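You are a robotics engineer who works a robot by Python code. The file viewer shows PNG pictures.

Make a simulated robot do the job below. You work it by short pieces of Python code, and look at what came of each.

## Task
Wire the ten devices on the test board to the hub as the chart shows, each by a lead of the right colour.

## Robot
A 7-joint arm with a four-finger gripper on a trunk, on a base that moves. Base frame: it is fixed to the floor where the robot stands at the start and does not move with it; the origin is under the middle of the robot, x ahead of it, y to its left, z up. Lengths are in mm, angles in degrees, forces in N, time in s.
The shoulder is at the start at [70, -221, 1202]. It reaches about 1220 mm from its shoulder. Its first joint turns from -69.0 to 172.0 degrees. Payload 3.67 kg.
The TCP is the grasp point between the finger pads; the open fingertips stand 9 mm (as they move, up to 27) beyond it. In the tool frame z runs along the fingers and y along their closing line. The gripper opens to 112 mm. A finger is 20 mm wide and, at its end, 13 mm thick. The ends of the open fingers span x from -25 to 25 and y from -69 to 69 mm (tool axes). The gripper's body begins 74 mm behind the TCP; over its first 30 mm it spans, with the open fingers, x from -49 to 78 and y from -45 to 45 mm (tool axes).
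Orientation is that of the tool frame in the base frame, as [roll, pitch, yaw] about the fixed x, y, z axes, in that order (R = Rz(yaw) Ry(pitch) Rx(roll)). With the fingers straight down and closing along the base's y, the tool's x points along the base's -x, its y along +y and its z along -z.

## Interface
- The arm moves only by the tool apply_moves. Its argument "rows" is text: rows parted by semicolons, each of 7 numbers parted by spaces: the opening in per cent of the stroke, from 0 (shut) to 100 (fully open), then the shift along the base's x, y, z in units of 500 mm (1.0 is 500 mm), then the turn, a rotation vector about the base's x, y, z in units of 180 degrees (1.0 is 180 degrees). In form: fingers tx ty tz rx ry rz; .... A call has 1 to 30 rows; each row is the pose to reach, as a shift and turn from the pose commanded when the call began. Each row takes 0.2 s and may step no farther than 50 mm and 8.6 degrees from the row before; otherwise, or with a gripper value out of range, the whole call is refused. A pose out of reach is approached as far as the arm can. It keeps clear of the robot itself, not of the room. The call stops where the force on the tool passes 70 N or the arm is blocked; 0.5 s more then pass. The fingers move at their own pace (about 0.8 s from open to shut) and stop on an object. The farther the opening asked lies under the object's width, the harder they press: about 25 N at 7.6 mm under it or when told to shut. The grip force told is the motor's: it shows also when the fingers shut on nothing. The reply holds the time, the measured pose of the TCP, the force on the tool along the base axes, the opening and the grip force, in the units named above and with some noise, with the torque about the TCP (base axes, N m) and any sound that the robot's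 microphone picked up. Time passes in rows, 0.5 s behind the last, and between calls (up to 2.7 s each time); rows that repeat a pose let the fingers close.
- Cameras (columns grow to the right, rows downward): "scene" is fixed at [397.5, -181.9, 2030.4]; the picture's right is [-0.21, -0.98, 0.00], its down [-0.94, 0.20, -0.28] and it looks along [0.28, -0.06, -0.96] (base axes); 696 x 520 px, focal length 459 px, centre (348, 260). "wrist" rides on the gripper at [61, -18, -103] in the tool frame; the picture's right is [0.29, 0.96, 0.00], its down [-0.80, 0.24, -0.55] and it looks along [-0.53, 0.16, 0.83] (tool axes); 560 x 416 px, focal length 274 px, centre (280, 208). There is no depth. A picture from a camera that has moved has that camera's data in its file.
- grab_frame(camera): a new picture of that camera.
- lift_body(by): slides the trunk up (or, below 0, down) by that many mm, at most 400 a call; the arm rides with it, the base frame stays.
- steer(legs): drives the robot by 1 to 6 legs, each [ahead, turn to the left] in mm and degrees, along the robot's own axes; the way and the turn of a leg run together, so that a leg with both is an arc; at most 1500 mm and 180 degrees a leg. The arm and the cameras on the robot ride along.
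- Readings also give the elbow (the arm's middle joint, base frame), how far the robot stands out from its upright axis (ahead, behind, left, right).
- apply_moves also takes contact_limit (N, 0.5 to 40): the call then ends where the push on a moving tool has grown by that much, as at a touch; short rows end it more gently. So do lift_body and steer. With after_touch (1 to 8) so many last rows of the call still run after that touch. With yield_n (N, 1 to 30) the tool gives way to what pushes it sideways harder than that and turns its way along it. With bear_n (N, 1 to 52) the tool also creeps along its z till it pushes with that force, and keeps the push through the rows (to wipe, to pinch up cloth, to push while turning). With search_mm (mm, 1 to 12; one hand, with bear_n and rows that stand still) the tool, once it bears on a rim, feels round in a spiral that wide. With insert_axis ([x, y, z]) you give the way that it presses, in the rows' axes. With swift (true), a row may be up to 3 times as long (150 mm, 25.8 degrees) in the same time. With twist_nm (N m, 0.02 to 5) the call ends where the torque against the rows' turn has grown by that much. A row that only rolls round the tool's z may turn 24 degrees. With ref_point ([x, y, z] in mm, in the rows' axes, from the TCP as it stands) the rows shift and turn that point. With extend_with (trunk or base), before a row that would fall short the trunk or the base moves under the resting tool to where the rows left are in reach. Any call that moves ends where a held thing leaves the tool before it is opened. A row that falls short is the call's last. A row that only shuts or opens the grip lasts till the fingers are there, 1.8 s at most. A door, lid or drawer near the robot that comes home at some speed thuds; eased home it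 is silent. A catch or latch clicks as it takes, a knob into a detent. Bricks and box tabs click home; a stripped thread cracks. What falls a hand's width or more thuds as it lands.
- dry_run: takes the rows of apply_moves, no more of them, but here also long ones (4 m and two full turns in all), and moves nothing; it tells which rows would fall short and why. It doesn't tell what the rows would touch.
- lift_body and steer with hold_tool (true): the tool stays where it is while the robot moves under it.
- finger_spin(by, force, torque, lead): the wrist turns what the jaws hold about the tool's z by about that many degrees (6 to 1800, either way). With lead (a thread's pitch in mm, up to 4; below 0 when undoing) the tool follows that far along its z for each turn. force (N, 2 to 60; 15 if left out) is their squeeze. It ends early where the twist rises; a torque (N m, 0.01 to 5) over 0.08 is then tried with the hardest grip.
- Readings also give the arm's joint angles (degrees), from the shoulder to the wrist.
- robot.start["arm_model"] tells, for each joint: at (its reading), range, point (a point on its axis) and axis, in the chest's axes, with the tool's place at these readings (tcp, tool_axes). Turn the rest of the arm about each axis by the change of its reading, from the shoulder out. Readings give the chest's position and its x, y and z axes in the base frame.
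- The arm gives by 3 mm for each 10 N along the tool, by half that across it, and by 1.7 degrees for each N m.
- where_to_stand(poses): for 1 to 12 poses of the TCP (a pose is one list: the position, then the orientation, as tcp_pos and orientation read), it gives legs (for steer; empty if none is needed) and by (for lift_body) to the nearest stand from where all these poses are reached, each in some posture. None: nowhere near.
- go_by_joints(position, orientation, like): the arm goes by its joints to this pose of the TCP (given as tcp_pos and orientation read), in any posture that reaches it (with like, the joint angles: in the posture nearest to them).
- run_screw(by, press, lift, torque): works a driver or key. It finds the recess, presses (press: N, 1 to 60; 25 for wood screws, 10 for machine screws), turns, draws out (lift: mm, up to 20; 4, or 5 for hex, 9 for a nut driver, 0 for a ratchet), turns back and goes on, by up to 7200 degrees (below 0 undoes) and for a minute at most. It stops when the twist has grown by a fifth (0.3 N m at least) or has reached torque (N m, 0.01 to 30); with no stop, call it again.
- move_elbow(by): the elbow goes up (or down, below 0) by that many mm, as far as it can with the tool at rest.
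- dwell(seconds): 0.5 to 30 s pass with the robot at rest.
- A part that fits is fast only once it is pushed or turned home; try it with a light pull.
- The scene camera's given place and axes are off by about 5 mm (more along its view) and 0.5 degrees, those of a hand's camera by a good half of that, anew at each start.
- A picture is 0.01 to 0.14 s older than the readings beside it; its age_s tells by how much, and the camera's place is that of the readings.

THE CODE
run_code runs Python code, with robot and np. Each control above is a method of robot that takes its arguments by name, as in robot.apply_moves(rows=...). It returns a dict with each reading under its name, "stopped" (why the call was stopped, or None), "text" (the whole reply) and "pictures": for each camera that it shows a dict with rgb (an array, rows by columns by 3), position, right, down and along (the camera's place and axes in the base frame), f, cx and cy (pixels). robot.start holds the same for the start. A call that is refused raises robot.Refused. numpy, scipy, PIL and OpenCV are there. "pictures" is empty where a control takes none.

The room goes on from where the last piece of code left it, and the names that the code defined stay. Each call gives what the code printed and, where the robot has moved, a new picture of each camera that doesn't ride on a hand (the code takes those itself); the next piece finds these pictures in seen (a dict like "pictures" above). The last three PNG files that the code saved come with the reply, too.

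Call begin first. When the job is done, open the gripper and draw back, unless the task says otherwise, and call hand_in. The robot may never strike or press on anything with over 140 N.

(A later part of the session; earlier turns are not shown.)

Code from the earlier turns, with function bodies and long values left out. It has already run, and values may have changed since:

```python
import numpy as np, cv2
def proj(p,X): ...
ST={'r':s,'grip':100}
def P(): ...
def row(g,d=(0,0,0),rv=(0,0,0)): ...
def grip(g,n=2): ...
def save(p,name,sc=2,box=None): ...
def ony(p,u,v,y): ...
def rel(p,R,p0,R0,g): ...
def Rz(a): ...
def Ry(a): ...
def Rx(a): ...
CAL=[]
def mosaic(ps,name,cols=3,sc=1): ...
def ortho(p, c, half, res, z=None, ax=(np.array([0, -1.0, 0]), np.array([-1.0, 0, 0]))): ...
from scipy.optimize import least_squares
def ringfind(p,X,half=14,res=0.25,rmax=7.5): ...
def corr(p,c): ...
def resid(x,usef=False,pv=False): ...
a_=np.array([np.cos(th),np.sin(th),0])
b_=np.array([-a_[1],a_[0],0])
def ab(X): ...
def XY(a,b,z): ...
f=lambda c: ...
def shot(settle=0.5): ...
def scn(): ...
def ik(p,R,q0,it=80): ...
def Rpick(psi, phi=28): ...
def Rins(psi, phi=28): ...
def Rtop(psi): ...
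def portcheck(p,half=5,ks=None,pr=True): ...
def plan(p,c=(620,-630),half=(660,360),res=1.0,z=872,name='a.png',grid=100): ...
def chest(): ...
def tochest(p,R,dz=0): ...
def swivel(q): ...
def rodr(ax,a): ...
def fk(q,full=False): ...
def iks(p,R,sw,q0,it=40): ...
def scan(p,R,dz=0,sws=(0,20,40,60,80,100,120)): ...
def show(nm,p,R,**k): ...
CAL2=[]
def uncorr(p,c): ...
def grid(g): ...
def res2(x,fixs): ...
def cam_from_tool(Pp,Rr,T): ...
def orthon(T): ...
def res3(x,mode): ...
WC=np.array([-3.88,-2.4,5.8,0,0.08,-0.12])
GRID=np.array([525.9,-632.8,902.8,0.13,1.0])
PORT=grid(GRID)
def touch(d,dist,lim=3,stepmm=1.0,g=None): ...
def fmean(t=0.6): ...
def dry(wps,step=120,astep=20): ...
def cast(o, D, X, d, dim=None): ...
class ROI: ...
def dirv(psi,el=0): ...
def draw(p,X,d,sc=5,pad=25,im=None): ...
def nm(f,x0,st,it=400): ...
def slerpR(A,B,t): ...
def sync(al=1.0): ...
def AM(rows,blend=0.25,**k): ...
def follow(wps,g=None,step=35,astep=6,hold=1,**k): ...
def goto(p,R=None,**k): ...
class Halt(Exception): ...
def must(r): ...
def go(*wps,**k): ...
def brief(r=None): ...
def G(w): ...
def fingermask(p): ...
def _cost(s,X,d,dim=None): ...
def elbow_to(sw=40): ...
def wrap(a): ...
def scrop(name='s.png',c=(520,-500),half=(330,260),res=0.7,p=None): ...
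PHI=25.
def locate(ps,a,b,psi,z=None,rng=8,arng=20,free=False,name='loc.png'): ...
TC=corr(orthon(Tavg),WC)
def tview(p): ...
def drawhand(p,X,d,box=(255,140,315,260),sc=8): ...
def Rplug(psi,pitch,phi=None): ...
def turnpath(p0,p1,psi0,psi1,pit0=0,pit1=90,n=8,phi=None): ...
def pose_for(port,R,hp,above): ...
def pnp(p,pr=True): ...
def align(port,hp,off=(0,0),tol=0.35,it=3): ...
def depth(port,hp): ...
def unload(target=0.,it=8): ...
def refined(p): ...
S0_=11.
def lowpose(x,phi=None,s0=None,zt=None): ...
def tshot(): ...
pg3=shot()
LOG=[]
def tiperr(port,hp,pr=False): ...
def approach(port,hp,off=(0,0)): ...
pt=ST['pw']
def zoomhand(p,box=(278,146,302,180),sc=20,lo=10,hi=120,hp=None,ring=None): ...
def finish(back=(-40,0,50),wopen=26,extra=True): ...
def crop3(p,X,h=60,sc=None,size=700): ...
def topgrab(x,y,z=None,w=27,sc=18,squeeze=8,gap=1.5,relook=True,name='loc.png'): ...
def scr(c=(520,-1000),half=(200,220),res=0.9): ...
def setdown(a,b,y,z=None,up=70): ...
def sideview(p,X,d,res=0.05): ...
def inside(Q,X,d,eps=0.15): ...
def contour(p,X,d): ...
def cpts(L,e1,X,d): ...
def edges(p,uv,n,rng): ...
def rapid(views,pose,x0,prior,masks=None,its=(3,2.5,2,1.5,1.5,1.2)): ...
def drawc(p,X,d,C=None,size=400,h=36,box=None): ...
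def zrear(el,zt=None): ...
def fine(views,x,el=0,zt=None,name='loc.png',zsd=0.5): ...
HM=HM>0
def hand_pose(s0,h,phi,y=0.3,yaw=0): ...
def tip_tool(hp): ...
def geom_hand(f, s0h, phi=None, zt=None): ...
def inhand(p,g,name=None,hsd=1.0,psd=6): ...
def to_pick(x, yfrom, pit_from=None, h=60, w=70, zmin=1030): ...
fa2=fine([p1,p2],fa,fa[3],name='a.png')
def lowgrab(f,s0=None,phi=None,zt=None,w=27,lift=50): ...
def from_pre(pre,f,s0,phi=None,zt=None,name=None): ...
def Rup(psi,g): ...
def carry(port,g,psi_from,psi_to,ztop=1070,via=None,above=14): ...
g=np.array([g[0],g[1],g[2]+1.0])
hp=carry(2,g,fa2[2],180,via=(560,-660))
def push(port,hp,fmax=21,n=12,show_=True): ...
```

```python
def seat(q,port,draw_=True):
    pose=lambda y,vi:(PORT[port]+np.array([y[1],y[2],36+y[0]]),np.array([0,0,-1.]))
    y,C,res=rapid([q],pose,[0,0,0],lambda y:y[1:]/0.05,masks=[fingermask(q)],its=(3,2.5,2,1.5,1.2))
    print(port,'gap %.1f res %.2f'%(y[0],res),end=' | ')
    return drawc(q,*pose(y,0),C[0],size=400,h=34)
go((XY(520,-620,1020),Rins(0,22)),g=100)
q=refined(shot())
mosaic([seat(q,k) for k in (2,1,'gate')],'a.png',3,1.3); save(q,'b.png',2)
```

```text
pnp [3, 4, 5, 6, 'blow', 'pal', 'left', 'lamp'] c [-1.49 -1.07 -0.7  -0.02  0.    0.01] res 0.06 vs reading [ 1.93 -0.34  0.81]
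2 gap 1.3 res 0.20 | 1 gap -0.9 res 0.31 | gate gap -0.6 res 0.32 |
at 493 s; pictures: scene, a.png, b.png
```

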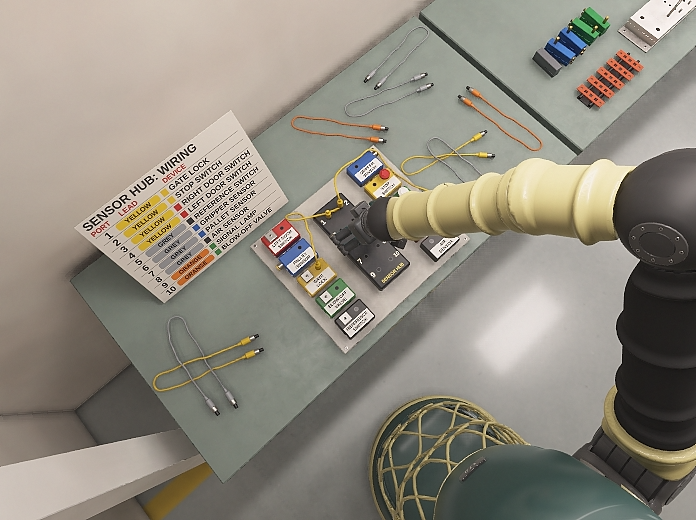

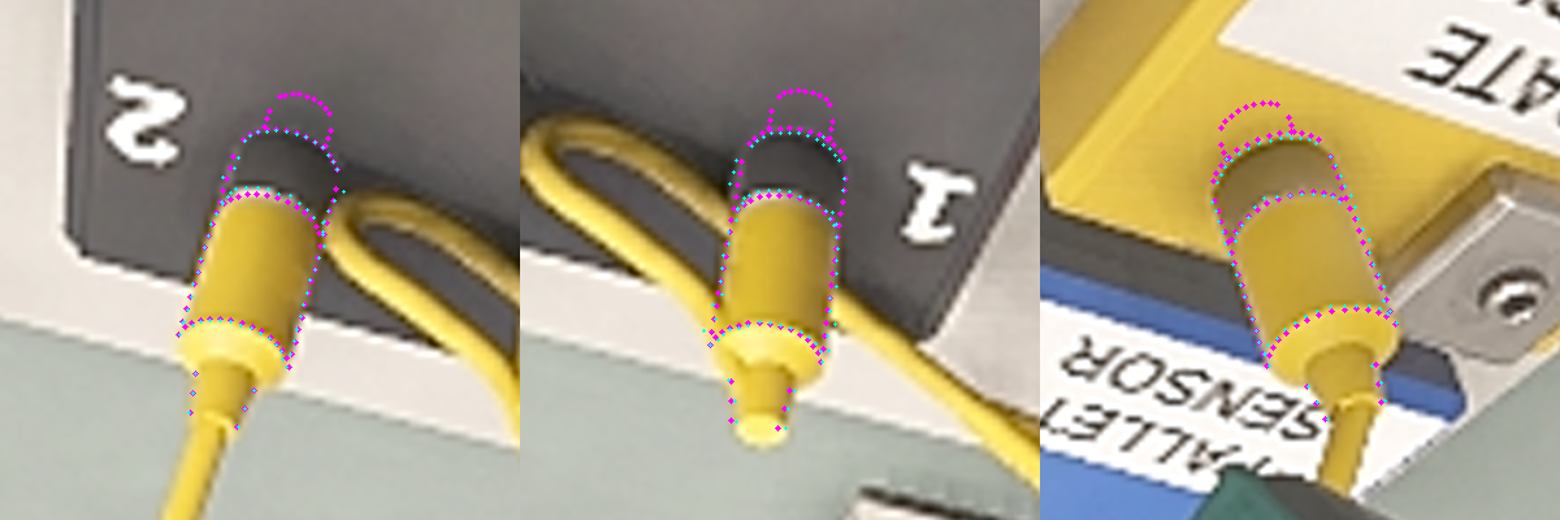

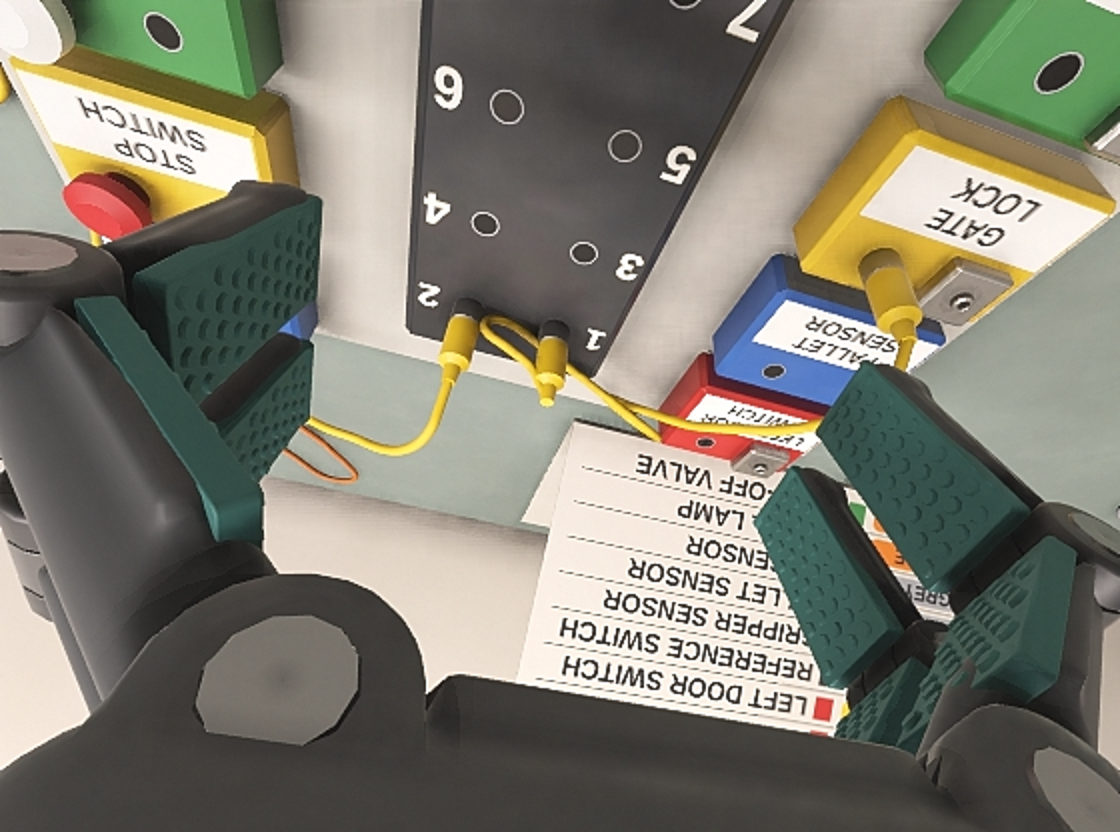

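```python
def home(port,hp,fmax=19,n=7):
    # after the snap: push till the depth stops growing
    last=None
    for i in range(n):
        st=2.0 if (i or ST['r']['force'][2]>6) else 3.0
        r=AM([row(0,(0,0,-st*(k+1)/3)) for k in range(3)]+[row(0,(0,0,-st))]*2,blend=0)
        d,nn,p=depth(port,hp); F=ab(np.array(r['mean force']))
        print('  home F',np.round(F,1),'tip',np.round(d,1),nn,r['stopped'] or '')
        if r['stopped'] or F[2]>fmax: break
    ST['pw']=p
Ri=Rup(180,g); pz=pose_for(2,Ri,hp,-9.8)
go((pz-Ri[:,2]*70+XY(-20,0,0),Ri),g=G(27)); go((pz-Ri[:,2]*25+XY(-8,0,0),Ri),step=10)
e,n,p=tiperr(2,hp); print(ab(e)); tgt=ST['cp']-(e-np.array([0,0,-9.8]))
must(goto(tgt,Ri,step=3,contact_limit=4,blend=0))
e,n,p=tiperr(2,hp); print(ab(e)); save(drawhand(p,None,None,(240,135,320,255),5),'a.png',1)
grip(0,3); print(fmean()); p0_=shot()
home(2,hp,n=8)
mosaic([drawhand(p,None,None,(250,135,320,255),6) for p in (p0_,ST['pw'])],'b.png',2,1)
```

```text
[-15.24  -1.02  16.24]
[  0.02   1.13 -10.54]
[-1.13  0.29  2.29]
  home F [-1.9  1.5  8.2] tip [  0.1   0.8 -10.9] 4 
  home F [-2.9  0.8 11.8] tip [  0.3   0.7 -11. ] 4 
  home F [ 0.   0.1 14.3] tip [  0.3   0.7 -11.1] 5 
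  home F [-1.7  1.5 17. ] tip [  0.3   0.6 -11.1] 3 
  home F [-0.4  0.4 21.1] tip [  0.3   0.5 -11.2] 4
at 506 s; pictures: scene, a.png, b.png
```

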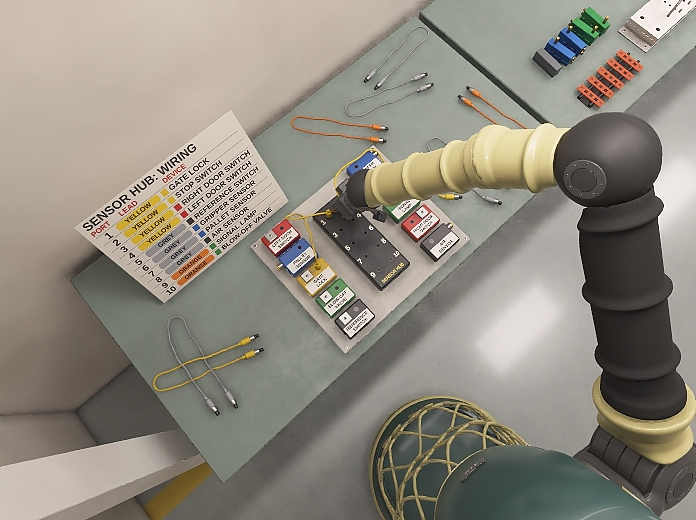

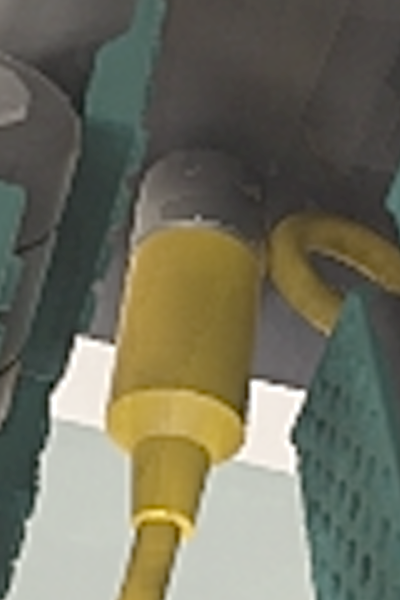

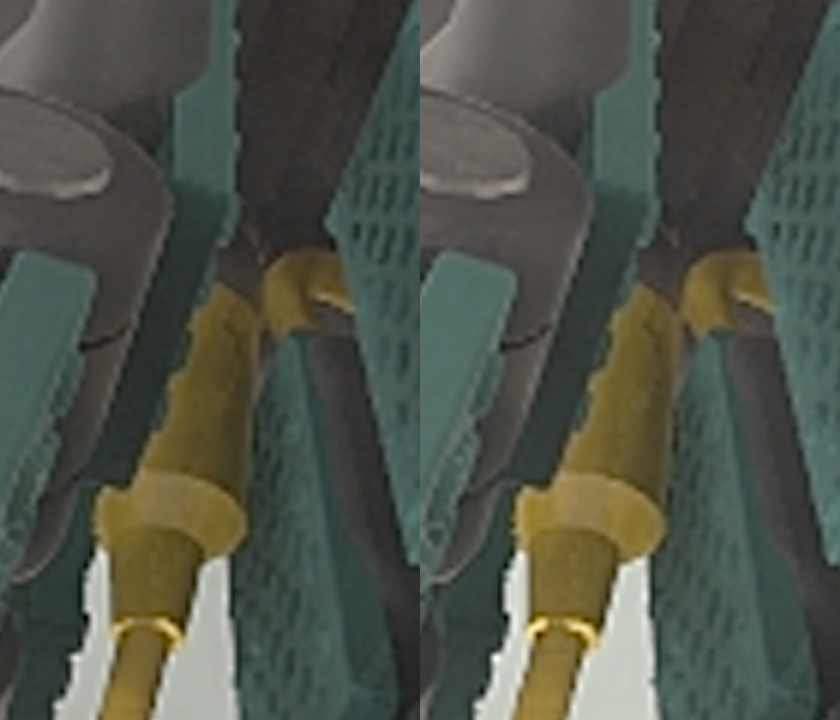

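```python
finish(extra=False)
go((XY(555,-633,985),Rins(0,22)),g=G(80))
q=refined(shot())
mosaic([seat(q,k) for k in (2,1)],'a.png',2,1.5)
go((XY(500,-800,1080),Rins(0,0)),(XY(440,-900,1000),Rtop(0)),g=100)
p1=tshot(); save(p1,'b.png',2); xb=locate(p1,468,-895,-140,name=None); fb=fine(p1,xb,name='c.png')
```

```text
pull -3.8 gave 0.1
t522 ab [ 548.8 -653.8 1037.1] F [0.7, -0.3, 0.7] w 25.3 gf 0.0 J [144  15  16 110 -50 -28  42] ez 1589 
pnp [3, 4, 5, 6, 'stop'] c [-0.04  0.09  1.43  0.02  0.03 -0.04] res 0.09 vs reading [ 0.6  -0.52 -0.92]
2 gap 0.8 res 0.17 | 1 gap -0.3 res 0.35 | plug a,b,psi [ 465.1 -894.9 -134.4] z 869.9 el 0 cost 0.26
fine a,b,psi,el,z [ 464.9 -894.8 -134.     0.   869.6] dz -0.3 res 0.12
at 527 s; pictures: scene, a.png, b.png, c.png
```

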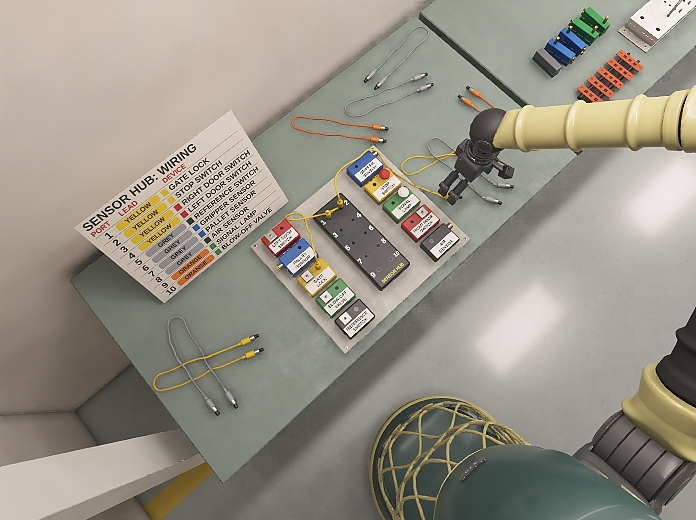

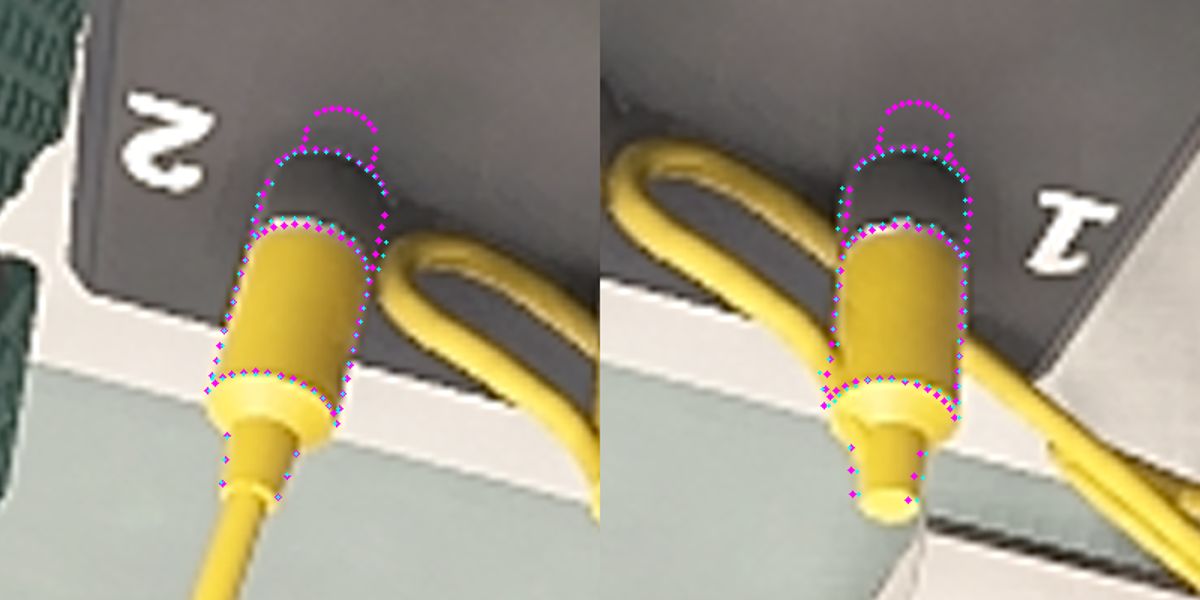

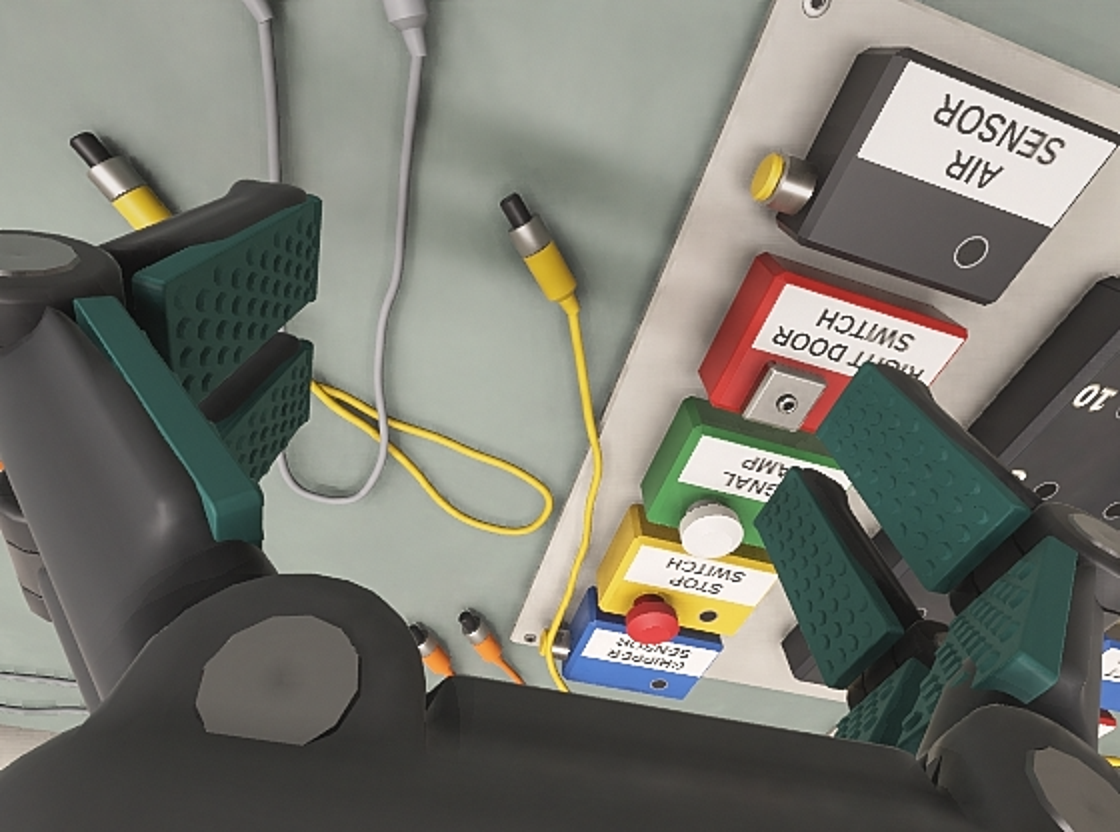

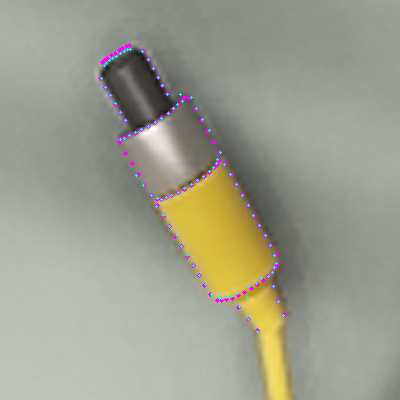

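```python
ims=[]
for z in (918,924,930):
    rowi=[]
    for p in (corr(uncorr(CAL2[3],np.array([-3.84,-2.26,4.6,0,0.08,-0.03])),WC),corr(uncorr(CAL2[4],np.array([-3.84,-2.26,4.6,0,0.08,-0.03])),WC),p1):
        rowi.append(plan(p,(585,-795),(50,75),0.33,z=z,name=None,grid=20))
    ims+=rowi
mosaic(ims[:6],'a.png',6,1);mosaic(ims[6:],'b.png',3,1)
```

```text
at 527 s; pictures: a.png, b.png
```

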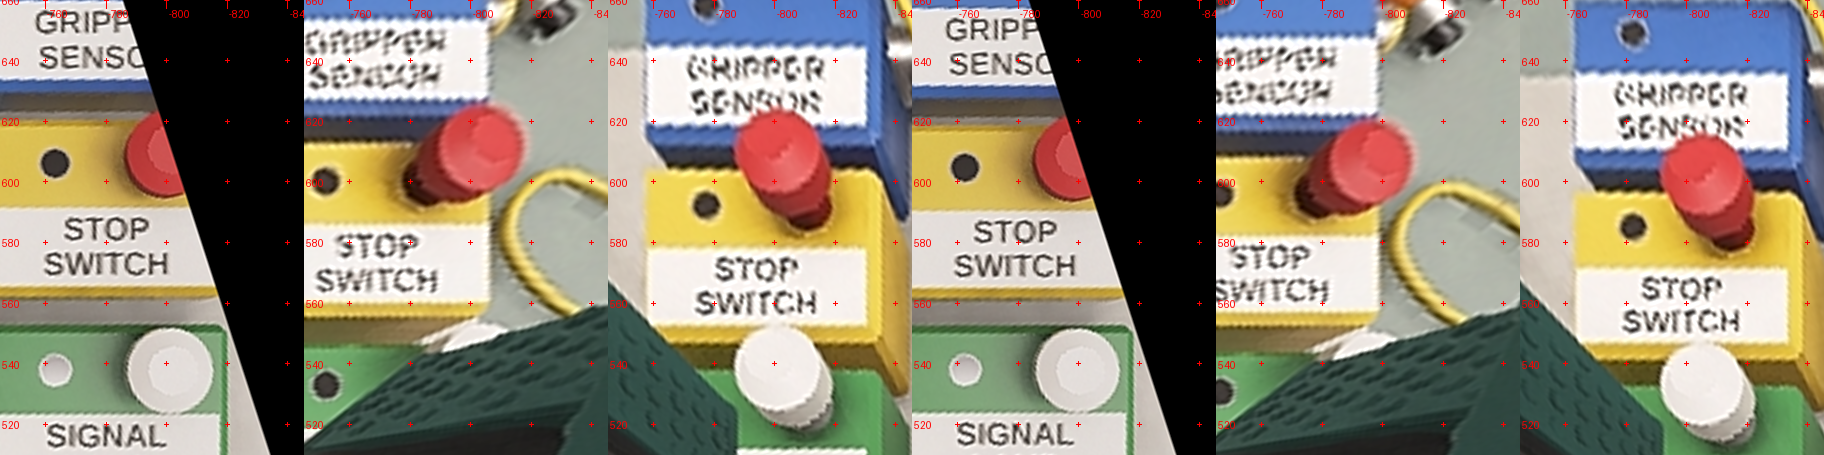

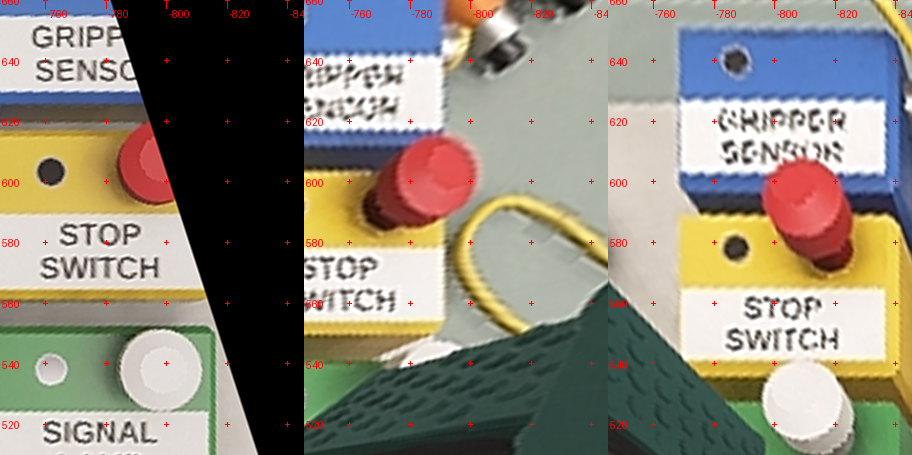

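```python
xb,y=topgrab(fb[:3],fb[2]+180,relook=False)
go((ST['cp']+[0,0,25],ST['cR']),step=10)
go((XY(480,-930,915),Rtop(y-58)),(XY(490,-928,915),Rtop(-75)),astep=5)
setdown(490,-928,-75)
go((XY(480,-960,990),Rtop(-75)),g=100)
p1=tshot(); save(p1,'a.png',2); xb=locate(p1,495,-945,105,name=None); fb=fine(p1,xb,name='b.png')
```

```text
t534 ab [ 452.7 -906.9  889. ] F [0.2, -0.3, 1.2] w 14.8 gf 20.3 J [135  46  13 107 -65 -46 -20] ez 1434 
t543 ab [ 490.3 -928.   889. ] F [-0.6, -0.1, 0.5] w 14.8 gf 20.5 J [134  27  -3 100 -30 -33  75] ez 1498 
plug a,b,psi [ 504.9 -951.6  129.1] z 869.9 el 0 cost 0.2
fine a,b,psi,el,z [ 505.1 -951.9  128.9   -0.6  869.3] dz -1.0 res 0.20
at 547 s; pictures: scene, a.png, b.png
```

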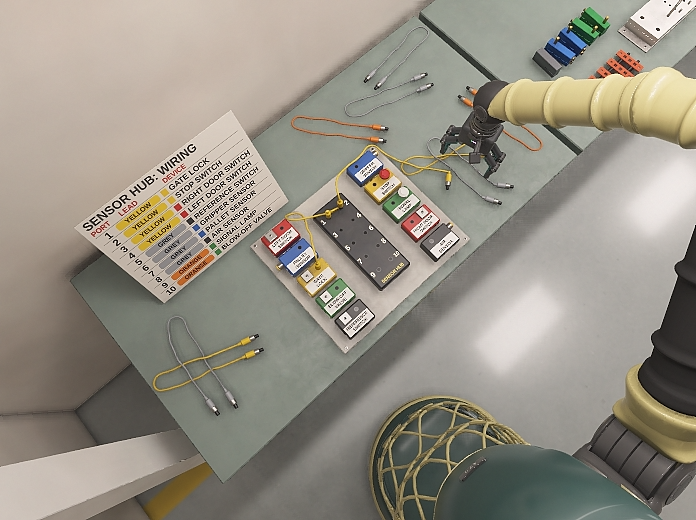

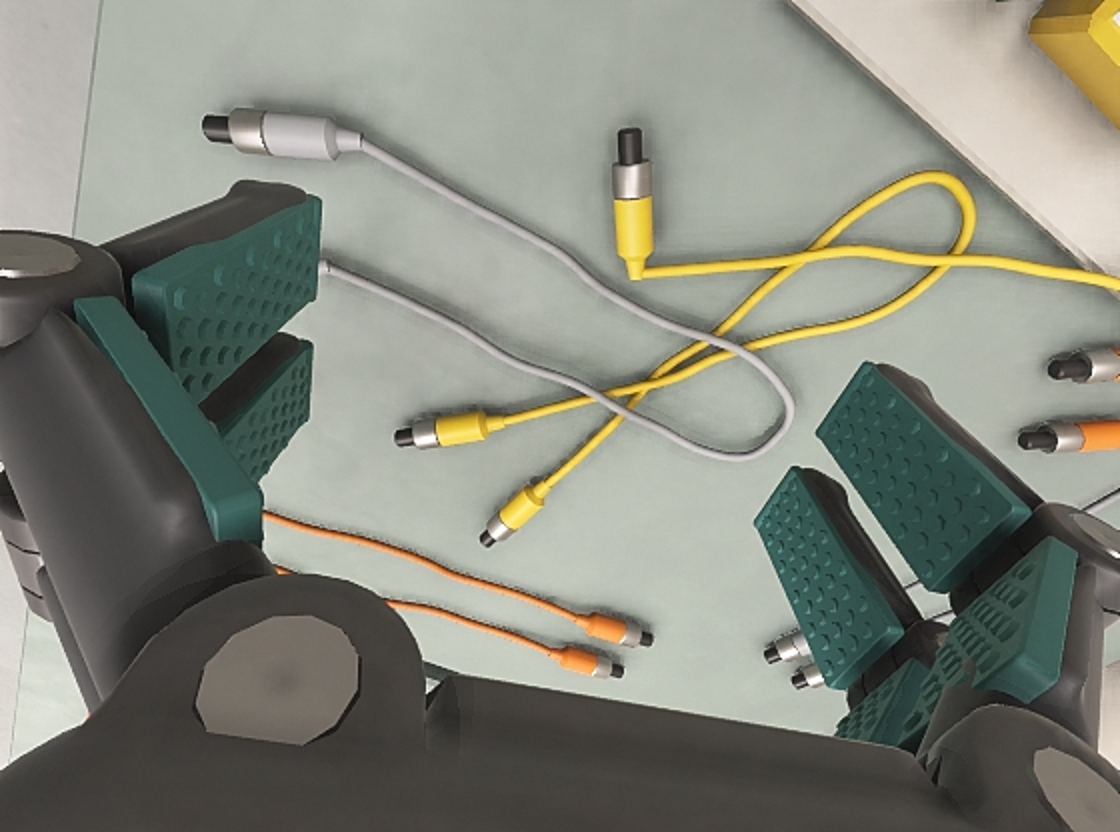

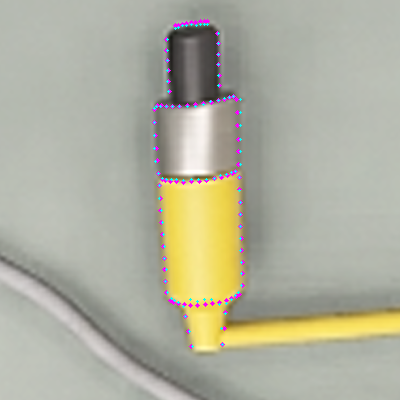

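```python
pl,Rl=lowpose(fb); show('B',pl,Rl,sws=(0,30,60))
def lowgrab(f,s0=None,phi=None,zt=None,w=27,lift=50):
    s0=(S0_-0.35*min(0,f[3]+2)) if s0 is None else s0
    pl,Rl=lowpose(f,phi,s0,zt)
    if ST['grip']!=G(w): grip(G(w))
    go((pl+[0,0,30],Rl),blend=0); must(goto(pl+[0,0,5],step=6,contact_limit=4,blend=0))
    for k in range(2):
        r=touch((0,0,-1),9,lim=2.5,stepmm=0.7); dz=P()[2]-pl[2]
        print('touch',round(dz,1), (r['stopped'] or 'NO TOUCH')[:20],'pos err',ab(P()-pl))
        if dz>2.5: raise Halt('touched high')
        ST['pre']=shot(0); g=from_pre(ST['pre'],f,s0,phi,zt,name='pre.png')
        want=geom_hand(f,s0,phi,zt)[0]; lim=36-48*np.sin(np.radians(g[2]))-2.5
        if k==0 and (g[0]>lim or g[0]<9.5):
            d=dirv(f[2])*(min(want,lim-1)-g[0]); print('shift',ab(d))
            AM([row(ST['grip'],(0,0,4))]*1+[row(ST['grip'],d+[0,0,4])]*2,blend=0)
            continue
        break
    r=grip(0,3); brief()
    go((ST['cp']+[0,0,lift],ST['cR']),step=12); ST['post']=shot()
    y=inhand(ST['post'],g,name='hand.png')
    return g,y
to_pick(fb,-75)
p2=tshot(); fb=fine([p1,p2],fb,fb[3],name='a.png')
g,y=lowgrab(fb)
```

```text
B
    0 [ 104   27   -6   54   20 -111   16] margin 3 ez 1278 
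    30 [ 102   40   22   54   -2 -109   31] margin 6 ez 1252 
    60 [  90   49   57   54  -23 -112   45] margin 3 ez 1184 
t552 ab [ 507.2 -952.7  953.7] F [-0.2, 0.1, 0.1] w 69.6 gf 0.1 J [ 108   41   21   57   -2 -110   34] ez 1294 
fine a,b,psi,el,z [ 506.6 -953.3  128.7   -1.9  868.3] dz -2.8 res 0.12
touch 0.3 stopped in row 11: t pos err [-2.06 -0.89  0.32]
fine a,b,psi,el,z [ 507.6 -954.3  128.3   -2.5  871.2] dz -0.3 res 0.18
from pre [12.8  8.3 22.5] yaw off -0.4 side -0.2
t560 ab [ 505.3 -954.9  894.9] F [-0.4, 0.4, 0.7] w 14.9 gf 25.4 J [ 102   39   22   53   -1 -109   31] ez 1251 
geom [12.8  8.3 22.5] seen [13.3  7.  22.4 -0.4  2.6] tip lat diff -1.4 y 1.2 res 0.16
at 562 s; pictures: scene, a.png, pre.png, hand.png
```

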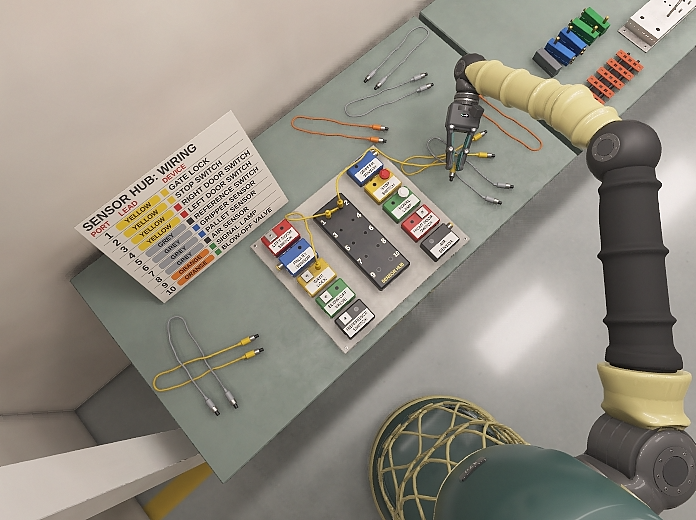

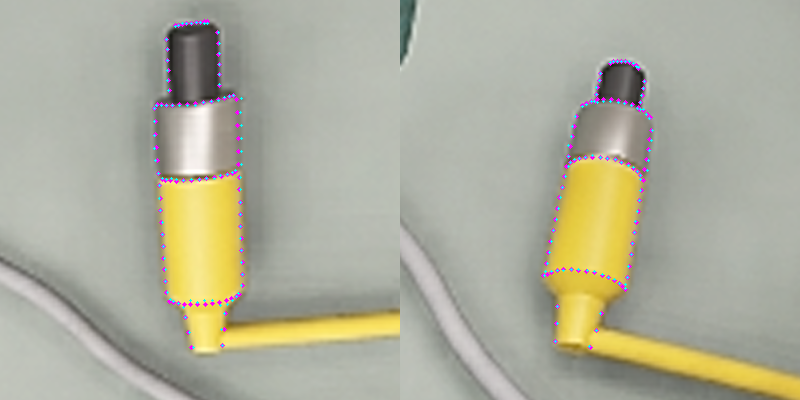

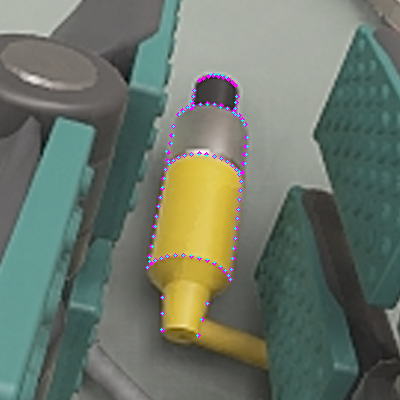

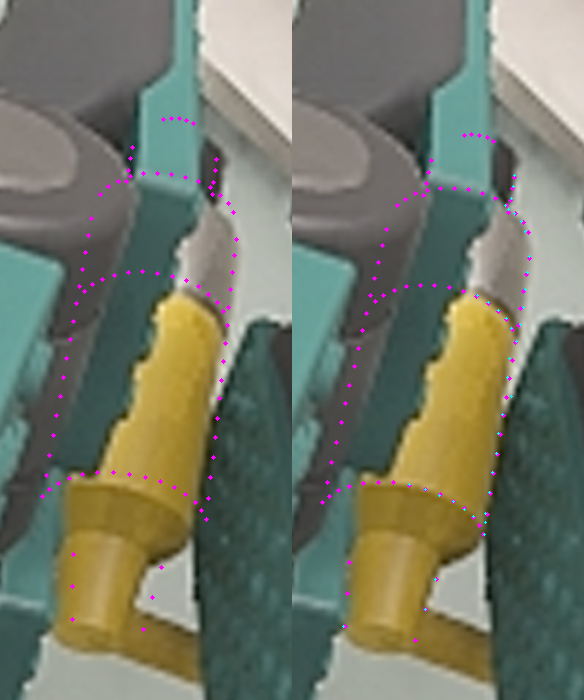

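```python
def inhand(p,g,name=None,hsd=1.0,psd=6,ysd=3):
    q=tview(p); g=np.array(g[:3])
    y,C,res=rapid([q],lambda y,vi: hand_pose(*y),[*g,0.0,1.0],lambda y:np.array([(y[1]-g[1])/hsd*2,(y[2]-g[2])/psd*2,(y[3]-.0)/.3*2,(y[4]-.8)/ysd*2]),masks=[HM],its=(3,3,2.5,2,1.5,1.2))
    hh=np.array([np.cos(np.radians(g[2])),0,-np.sin(np.radians(g[2]))]); t=tip_tool(hand_pose(*y))-tip_tool(hand_pose(*g))
    print('geom',np.round(g,1),'seen',np.round(y,1),'tip lat diff %.1f y %.1f res %.2f'%(t@hh,t[1],res))
    bx=np.array([255,135,305,255.])
    if name: mosaic([drawc(q,*hand_pose(*g),None,size=600,box=bx),drawc(q,*hand_pose(*y),C[0],size=600,box=bx)],name,2,1)
    return y
inhand(pg3,[11,7.3,25]); inhand(ST['post'],g)
g=np.array([13,7.4,24.3])
hp=carry('stop',g,fb[2],150,ztop=1050,via=(575,-760))
ph_=shot(); y=inhand(ph_,g,name='b.png'); save(ph_,'a.png',2)
```

```text
geom [11.   7.3 25. ] seen [11.   7.3 22.3 -0.   1.1] tip lat diff -1.7 y 0.5 res 0.12
geom [12.8  8.3 22.5] seen [13.9  7.6 21.8 -0.5  2.8] tip lat diff -1.1 y 1.2 res 0.16
t572 ab [ 588.8 -751.8  961.7] F [-0.7, 0.9, -0.2] w 14.9 gf 25.0 J [137   1  -2 107 -48 -12  71] ez 1560 
geom [13.   7.4 24.3] seen [13.1  6.9 23.  -0.4  2.1] tip lat diff -1.3 y 0.8 res 0.15
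at 573 s; pictures: scene, b.png, a.png
```

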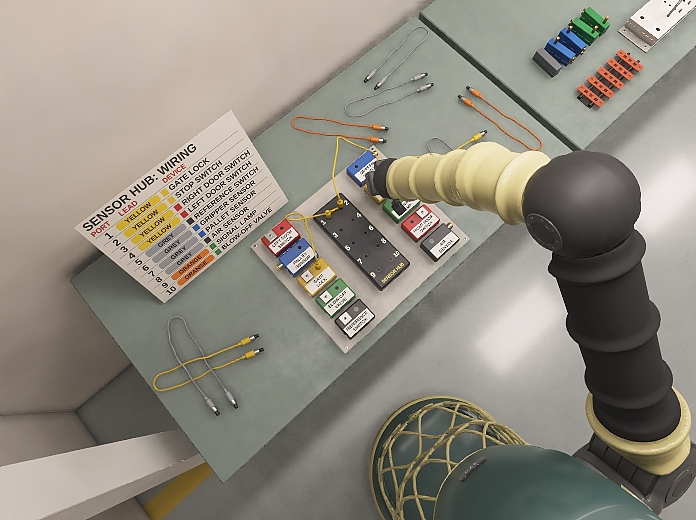

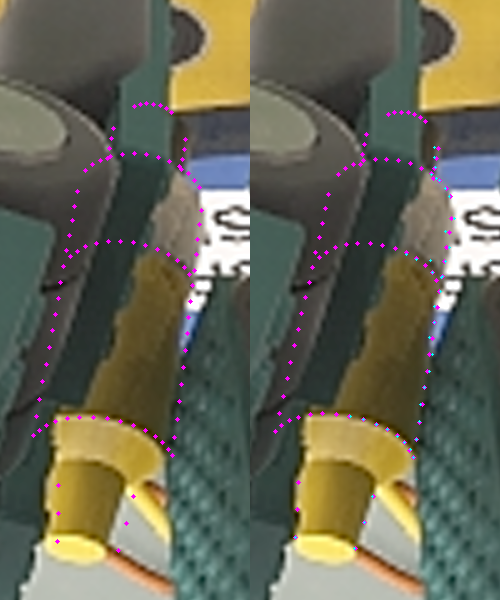

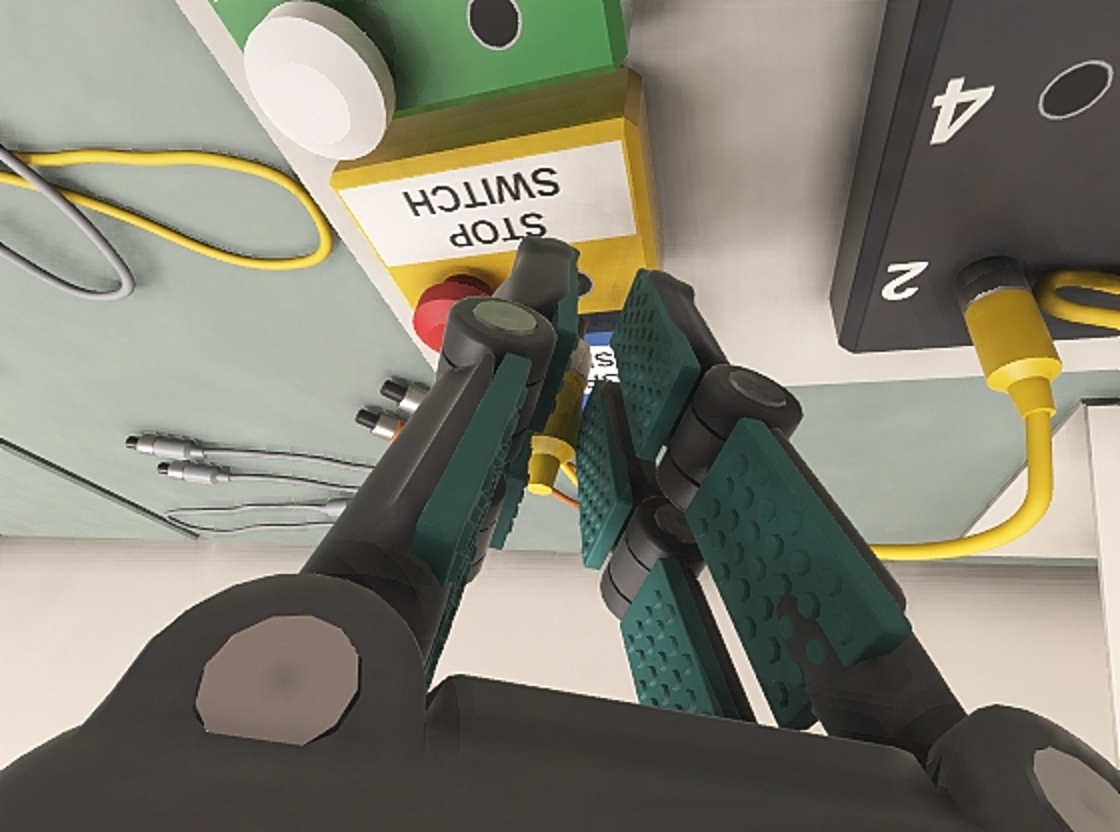

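```python
def insert(port,hp,wopen=26,back=(-40,0,50),mind=2.0):
    e=approach(port,hp)
    if e[2]>-mind:
        save(zoomhand(ST['pw'],box=(270,140,305,190),sc=14,lo=0,hi=200,hp=hp),'rim.png',1); print('ON THE RIM?'); return False
    if not push(port,hp): print('no snap'); return False
    home(port,hp,fmax=16,n=5)
    finish(back,wopen,extra=False); return True
hp=hand_pose(13,7.4,24.3,y=0.0,yaw=1.3)
insert('stop',hp,wopen=23,back=(-35,20,60))
```

```text
pnp [] c [0. 0. 0. 0. 0. 0.] res -1.00 vs reading [2.14 0.2  0.54]
hover err [ 2.37  1.45 13.3 ] 0
low err [-0.52 -0.47  6.12] 1
touch at [-0.41 -1.24 -0.95] 1 F [ 0.    0.44 -0.07] stopped
ON THE RIM?
at 579 s; pictures: scene, rim.png
```

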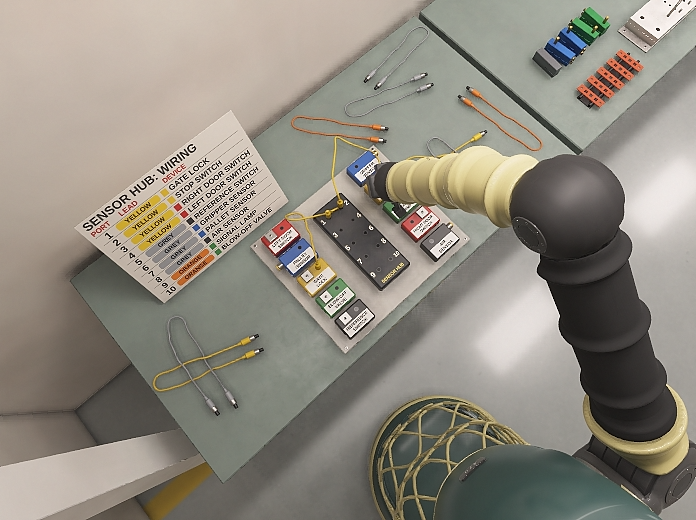

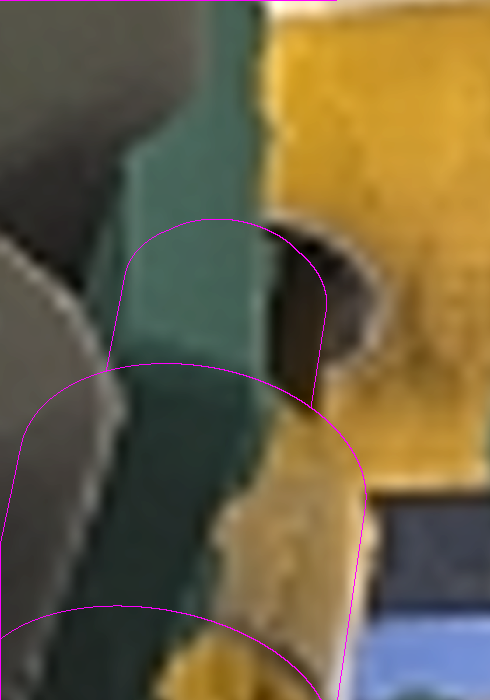

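```python
AM([row(0,(0,0,k+1)) for k in range(5)]+[row(0,(0,0,5))],blend=0)
GM=np.zeros((416,560),np.uint8)
cv2.fillPoly(GM,[np.array([(0,108),(50,112),(118,84),(165,88),(166,215),(138,250),(140,280),(190,290),(218,335),(372,345),(408,345),(370,262),(395,228),(403,208),(430,175),(465,180),(530,245),(560,245),(560,416),(0,416)])],1)
GM=cv2.dilate(GM,np.ones((7,7)))>0
OLD=np.array([-3.84,-2.26,4.6,0,0.08,-0.03])
REFV=[]
for v in [corr(uncorr(p,OLD),WC) for p in CAL2]+[corr(p,WC) for p in CAL[1:]]:
    v['P']=v.get('P'); pos,R,n=pnp(v,pr=False)
    if n>=6:
        q=dict(v); q.update(cam_from_tool(pos,R,TC)); REFV.append(q)
print(len(REFV))
LM=[]
def GP(u,v): return XY(GRID[0],GRID[1],GRID[2])+Rz(GRID[3])@XY(u,v,0)
for k in range(1,11): LM.append((str(k),GP(96-48*((k-1)//2),41 if k%2 else -41),(9,9)))
for v in (28,0,-28): LM.append(('hub',GP(-126,v),(13,8)))
for k in ['ref','blow','gate','pal','left','air','rdoor','lamp','stop','grip']:
    sg=1 if ab(PORT[k])[1]>-633 else -1
    for dv in (-5,18,41): LM.append((k,PORT[k]+XY(-29,sg*dv,0),(13,14)))
RES=0.4; AX=(-b_,-a_); TPL=[]
for nm_,X,h in LM:
    best=None
    for q in REFV:
        cs=np.array([X+sa*(h[1]+2)*a_+sb*(h[0]+2)*b_ for sa in(-1,0,1) for sb in(-1,0,1)]); uv=proj(q,cs)
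        if uv.min()<2 or uv[:,0].max()>558 or uv[:,1].max()>414 or GM[uv[:,1].astype(int),uv[:,0].astype(int)].any(): continue
        v=q['position']-X; D=np.linalg.norm(v); z=-v@q['along']
        e1=np.linalg.norm(proj(q,X+a_)-proj(q,X));e2=np.linalg.norm(proj(q,X+b_)-proj(q,X))
        sc=min(e1,e2)*(v[2]/D)**0.5
        if best is None or sc>best[0]: best=(sc,q)
    if best:
        im,_=ortho(best[1],X,h,RES,ax=AX); TPL.append((nm_,X,h,im,best[0]))
print(len(TPL),len(LM))
M=np.zeros((int(400/RES),int(440/RES),3),np.uint8)
for nm_,X,h,im,sc in TPL:
    A=ab(X); u=int((-413-A[1]-h[0])/RES); v=int((720-A[0]-h[1])/RES); M[v:v+im.shape[0],u:u+im.shape[1]]=im
save(M,'a.png',1)
```

```text
13
43 43
at 581 s; pictures: scene, a.png
```

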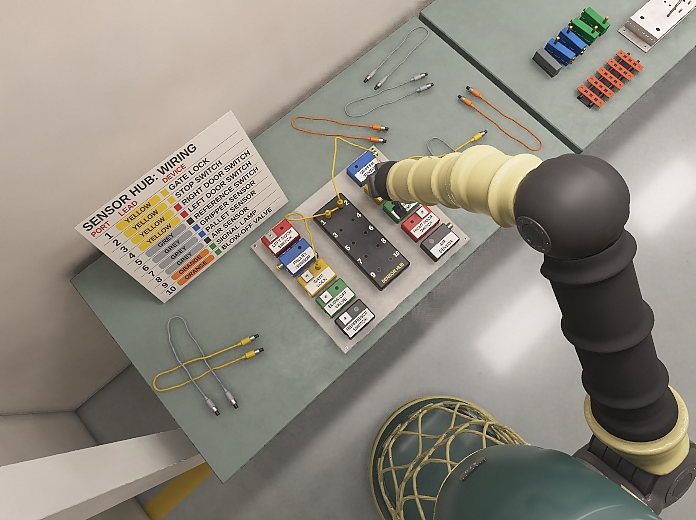

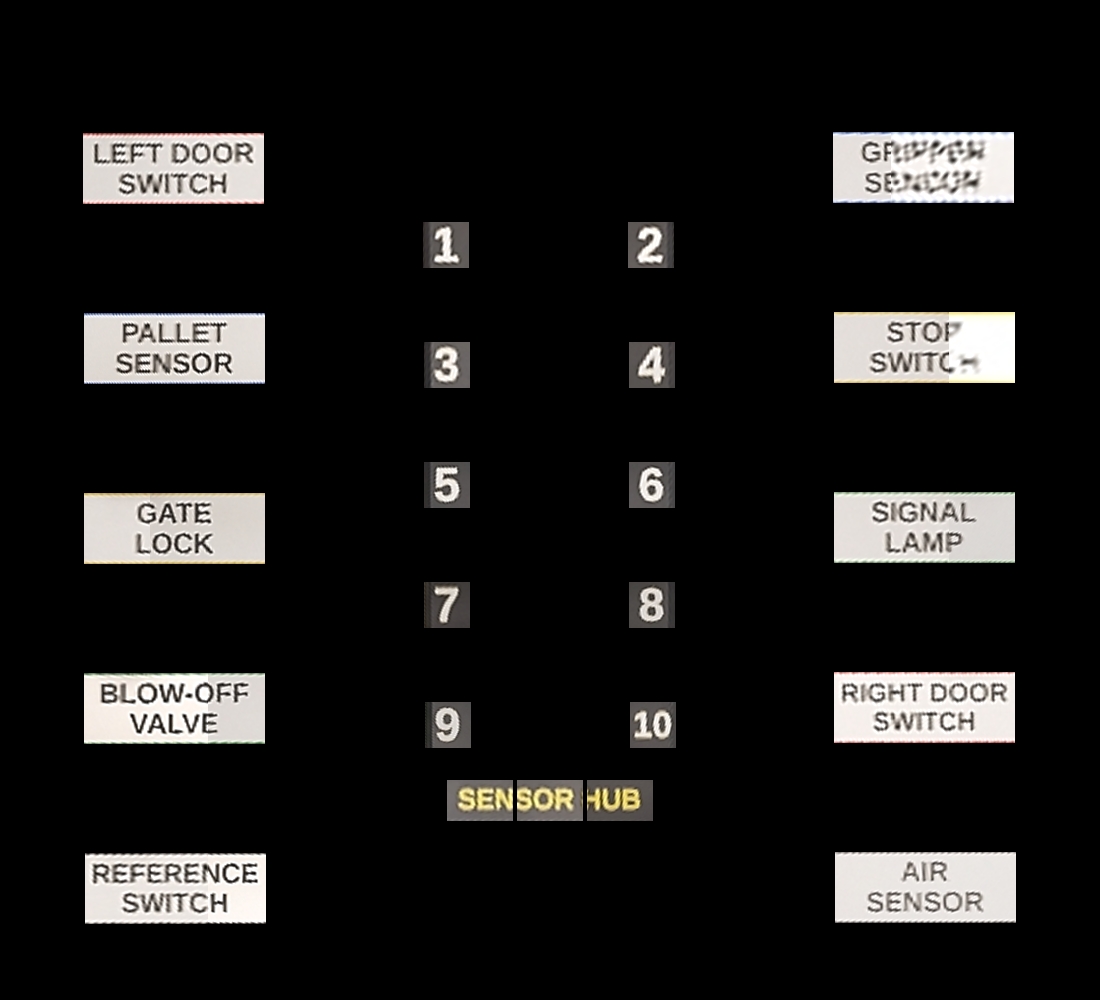

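```python
def gray(im): return cv2.GaussianBlur(im.astype(np.float32).mean(2),(0,0),1.0)
T2=[]
for nm_,X,h,im,sc in TPL:
    if h==(13,14):
        n=im.shape[0]; c=n//2; k=int(6/RES)
        for off in (6,-6):
            i=c-int(off/RES); sub=im[i-k:i+k+1]
            if gray(sub).std()>18: T2.append((nm_,X+off*a_,(13,6),gray(sub)))
    else: T2.append((nm_,X,h,gray(im)))
def marks(p,rng=4):
    out=[]
    for nm_,X,h,t in T2:
        cs=np.array([X+sa*h[1]*a_+sb*h[0]*b_ for sa in(-1,1) for sb in(-1,1)])
        if ((cs-p['position'])@p['along']).min()<30: continue
        uv=proj(p,cs)
        if uv.min()<1 or uv[:,0].max()>559 or uv[:,1].max()>415: continue
        if min(np.linalg.norm(proj(p,X+a_)-proj(p,X)),np.linalg.norm(proj(p,X+b_)-proj(p,X)))<0.6: continue
        im,Gd=ortho(p,X,(h[0]+rng,h[1]+rng),RES,ax=AX)
        sc=cv2.matchTemplate(gray(im),t,cv2.TM_CCOEFF_NORMED); i,j=np.unravel_index(np.argmax(sc),sc.shape)
        if sc[i,j]<0.8 or i in(0,sc.shape[0]-1) or j in(0,sc.shape[1]-1): continue
        di=0.5*(sc[i-1,j]-sc[i+1,j])/(sc[i-1,j]-2*sc[i,j]+sc[i+1,j]); dj=0.5*(sc[i,j-1]-sc[i,j+1])/(sc[i,j-1]-2*sc[i,j]+sc[i,j+1])
        d=((j+dj)*RES-rng)*AX[0]+((i+di)*RES-rng)*AX[1]
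        out.append((nm_,X,proj(p,X+d),d,0.25))
    return out
def pnp(p,pr=True):
    o=[(k,PORT[k],v[0],v[1],0.12) for k,v in portcheck(p,half=4,pr=False).items()]+marks(p)
    if len(o)>=3:
        med=np.median([m[3] for m in o],0); o=[m for m in o if np.linalg.norm(m[3]-med)<1.6]
    f=lambda c: np.r_[np.ravel([(proj(corr(p,c),m[1])-m[2])/m[4] for m in o]),c/np.array([1,1,1,.12,.12,.12])]
    s_=least_squares(f,np.zeros(6),loss='soft_l1'); q=corr(p,s_.x)
    Rc=np.array([q['right'],q['down'],q['along']]).T; Rt=np.array([TC['right'],TC['down'],TC['along']]).T
    R=Rc@Rt.T; pos=q['position']-R@TC['position']
    if pr: print('pnp',[m[0] for m in o],'res %.2f'%(np.abs(s_.fun[:2*len(o)]).mean() if o else -1),'vs reading',ab(pos-p['P']))
    return pos,R,len(o)
pnp(pt); pnp(ph_); e,n,p=tiperr('stop',hp,True); print(ab(e))
insert('stop',hp,wopen=23,back=(-35,20,60))
```

```text
pnp [2, 3, 4, 'pal', 'grip', '2', '3', '4', 'pal', 'pal', 'pal', 'left', 'left', 'left', 'left', 'left', 'grip'] res 0.33 vs reading [1.29 0.46 0.17]
pnp [4, '2', '4', 'stop', 'stop', 'stop'] res 0.49 vs reading [ 1.34 -1.09  0.62]
pnp ['lamp', '2', '4', 'stop', 'stop', 'stop'] res 0.46 vs reading [ 2.59 -1.26  0.64]
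[-1.08 -1.06  3.37]
pnp ['lamp', '2', '4', 'stop', 'stop', 'stop'] res 0.57 vs reading [ 2.67 -1.2   0.53]
hover err [-1.03 -1.07  3.26] 6
low err [0.05 0.46 4.48] 6
touch at [ 0.29  0.13 -3.06] 5 F [-0.48  0.6  -0.97] stopped
  0 F [-0.5  0.4  4.1] tip [ 0.3  0.1 -3.9] 5 
  1 F [-0.5  0.5  6. ] tip [ 0.6  0.1 -5.8] 5 
  2 F [-0.5 -0.8  9.3] tip [ 0.5  0.2 -6.9] 5 
  3 F [-1.  -0.7 11.3] tip [ 0.6  0.3 -7.5] 4 
  4 F [-1.1 -0.2  8.3] tip [ 0.6  0.4 -9.9] 5 
  >> heard: snap
  5 F [-1.  -1.  10.6] tip [  0.6   0.5 -11.4] 5 
  home F [-0.7 -0.1 14.9] tip [  0.7   0.5 -11.5] 5 
  home F [-1.   0.4 18.9] tip [  0.8   0.7 -11.6] 5 
pull -2.1 gave 0.1
t615 ab [ 533.3 -721.3 1045.1] F [0.3, 0.1, -0.3] w 22.3 gf 0.0 J [148   1   1 115 -46 -17  70] ez 1624
at 615 s; pictures: scene, push.png
```

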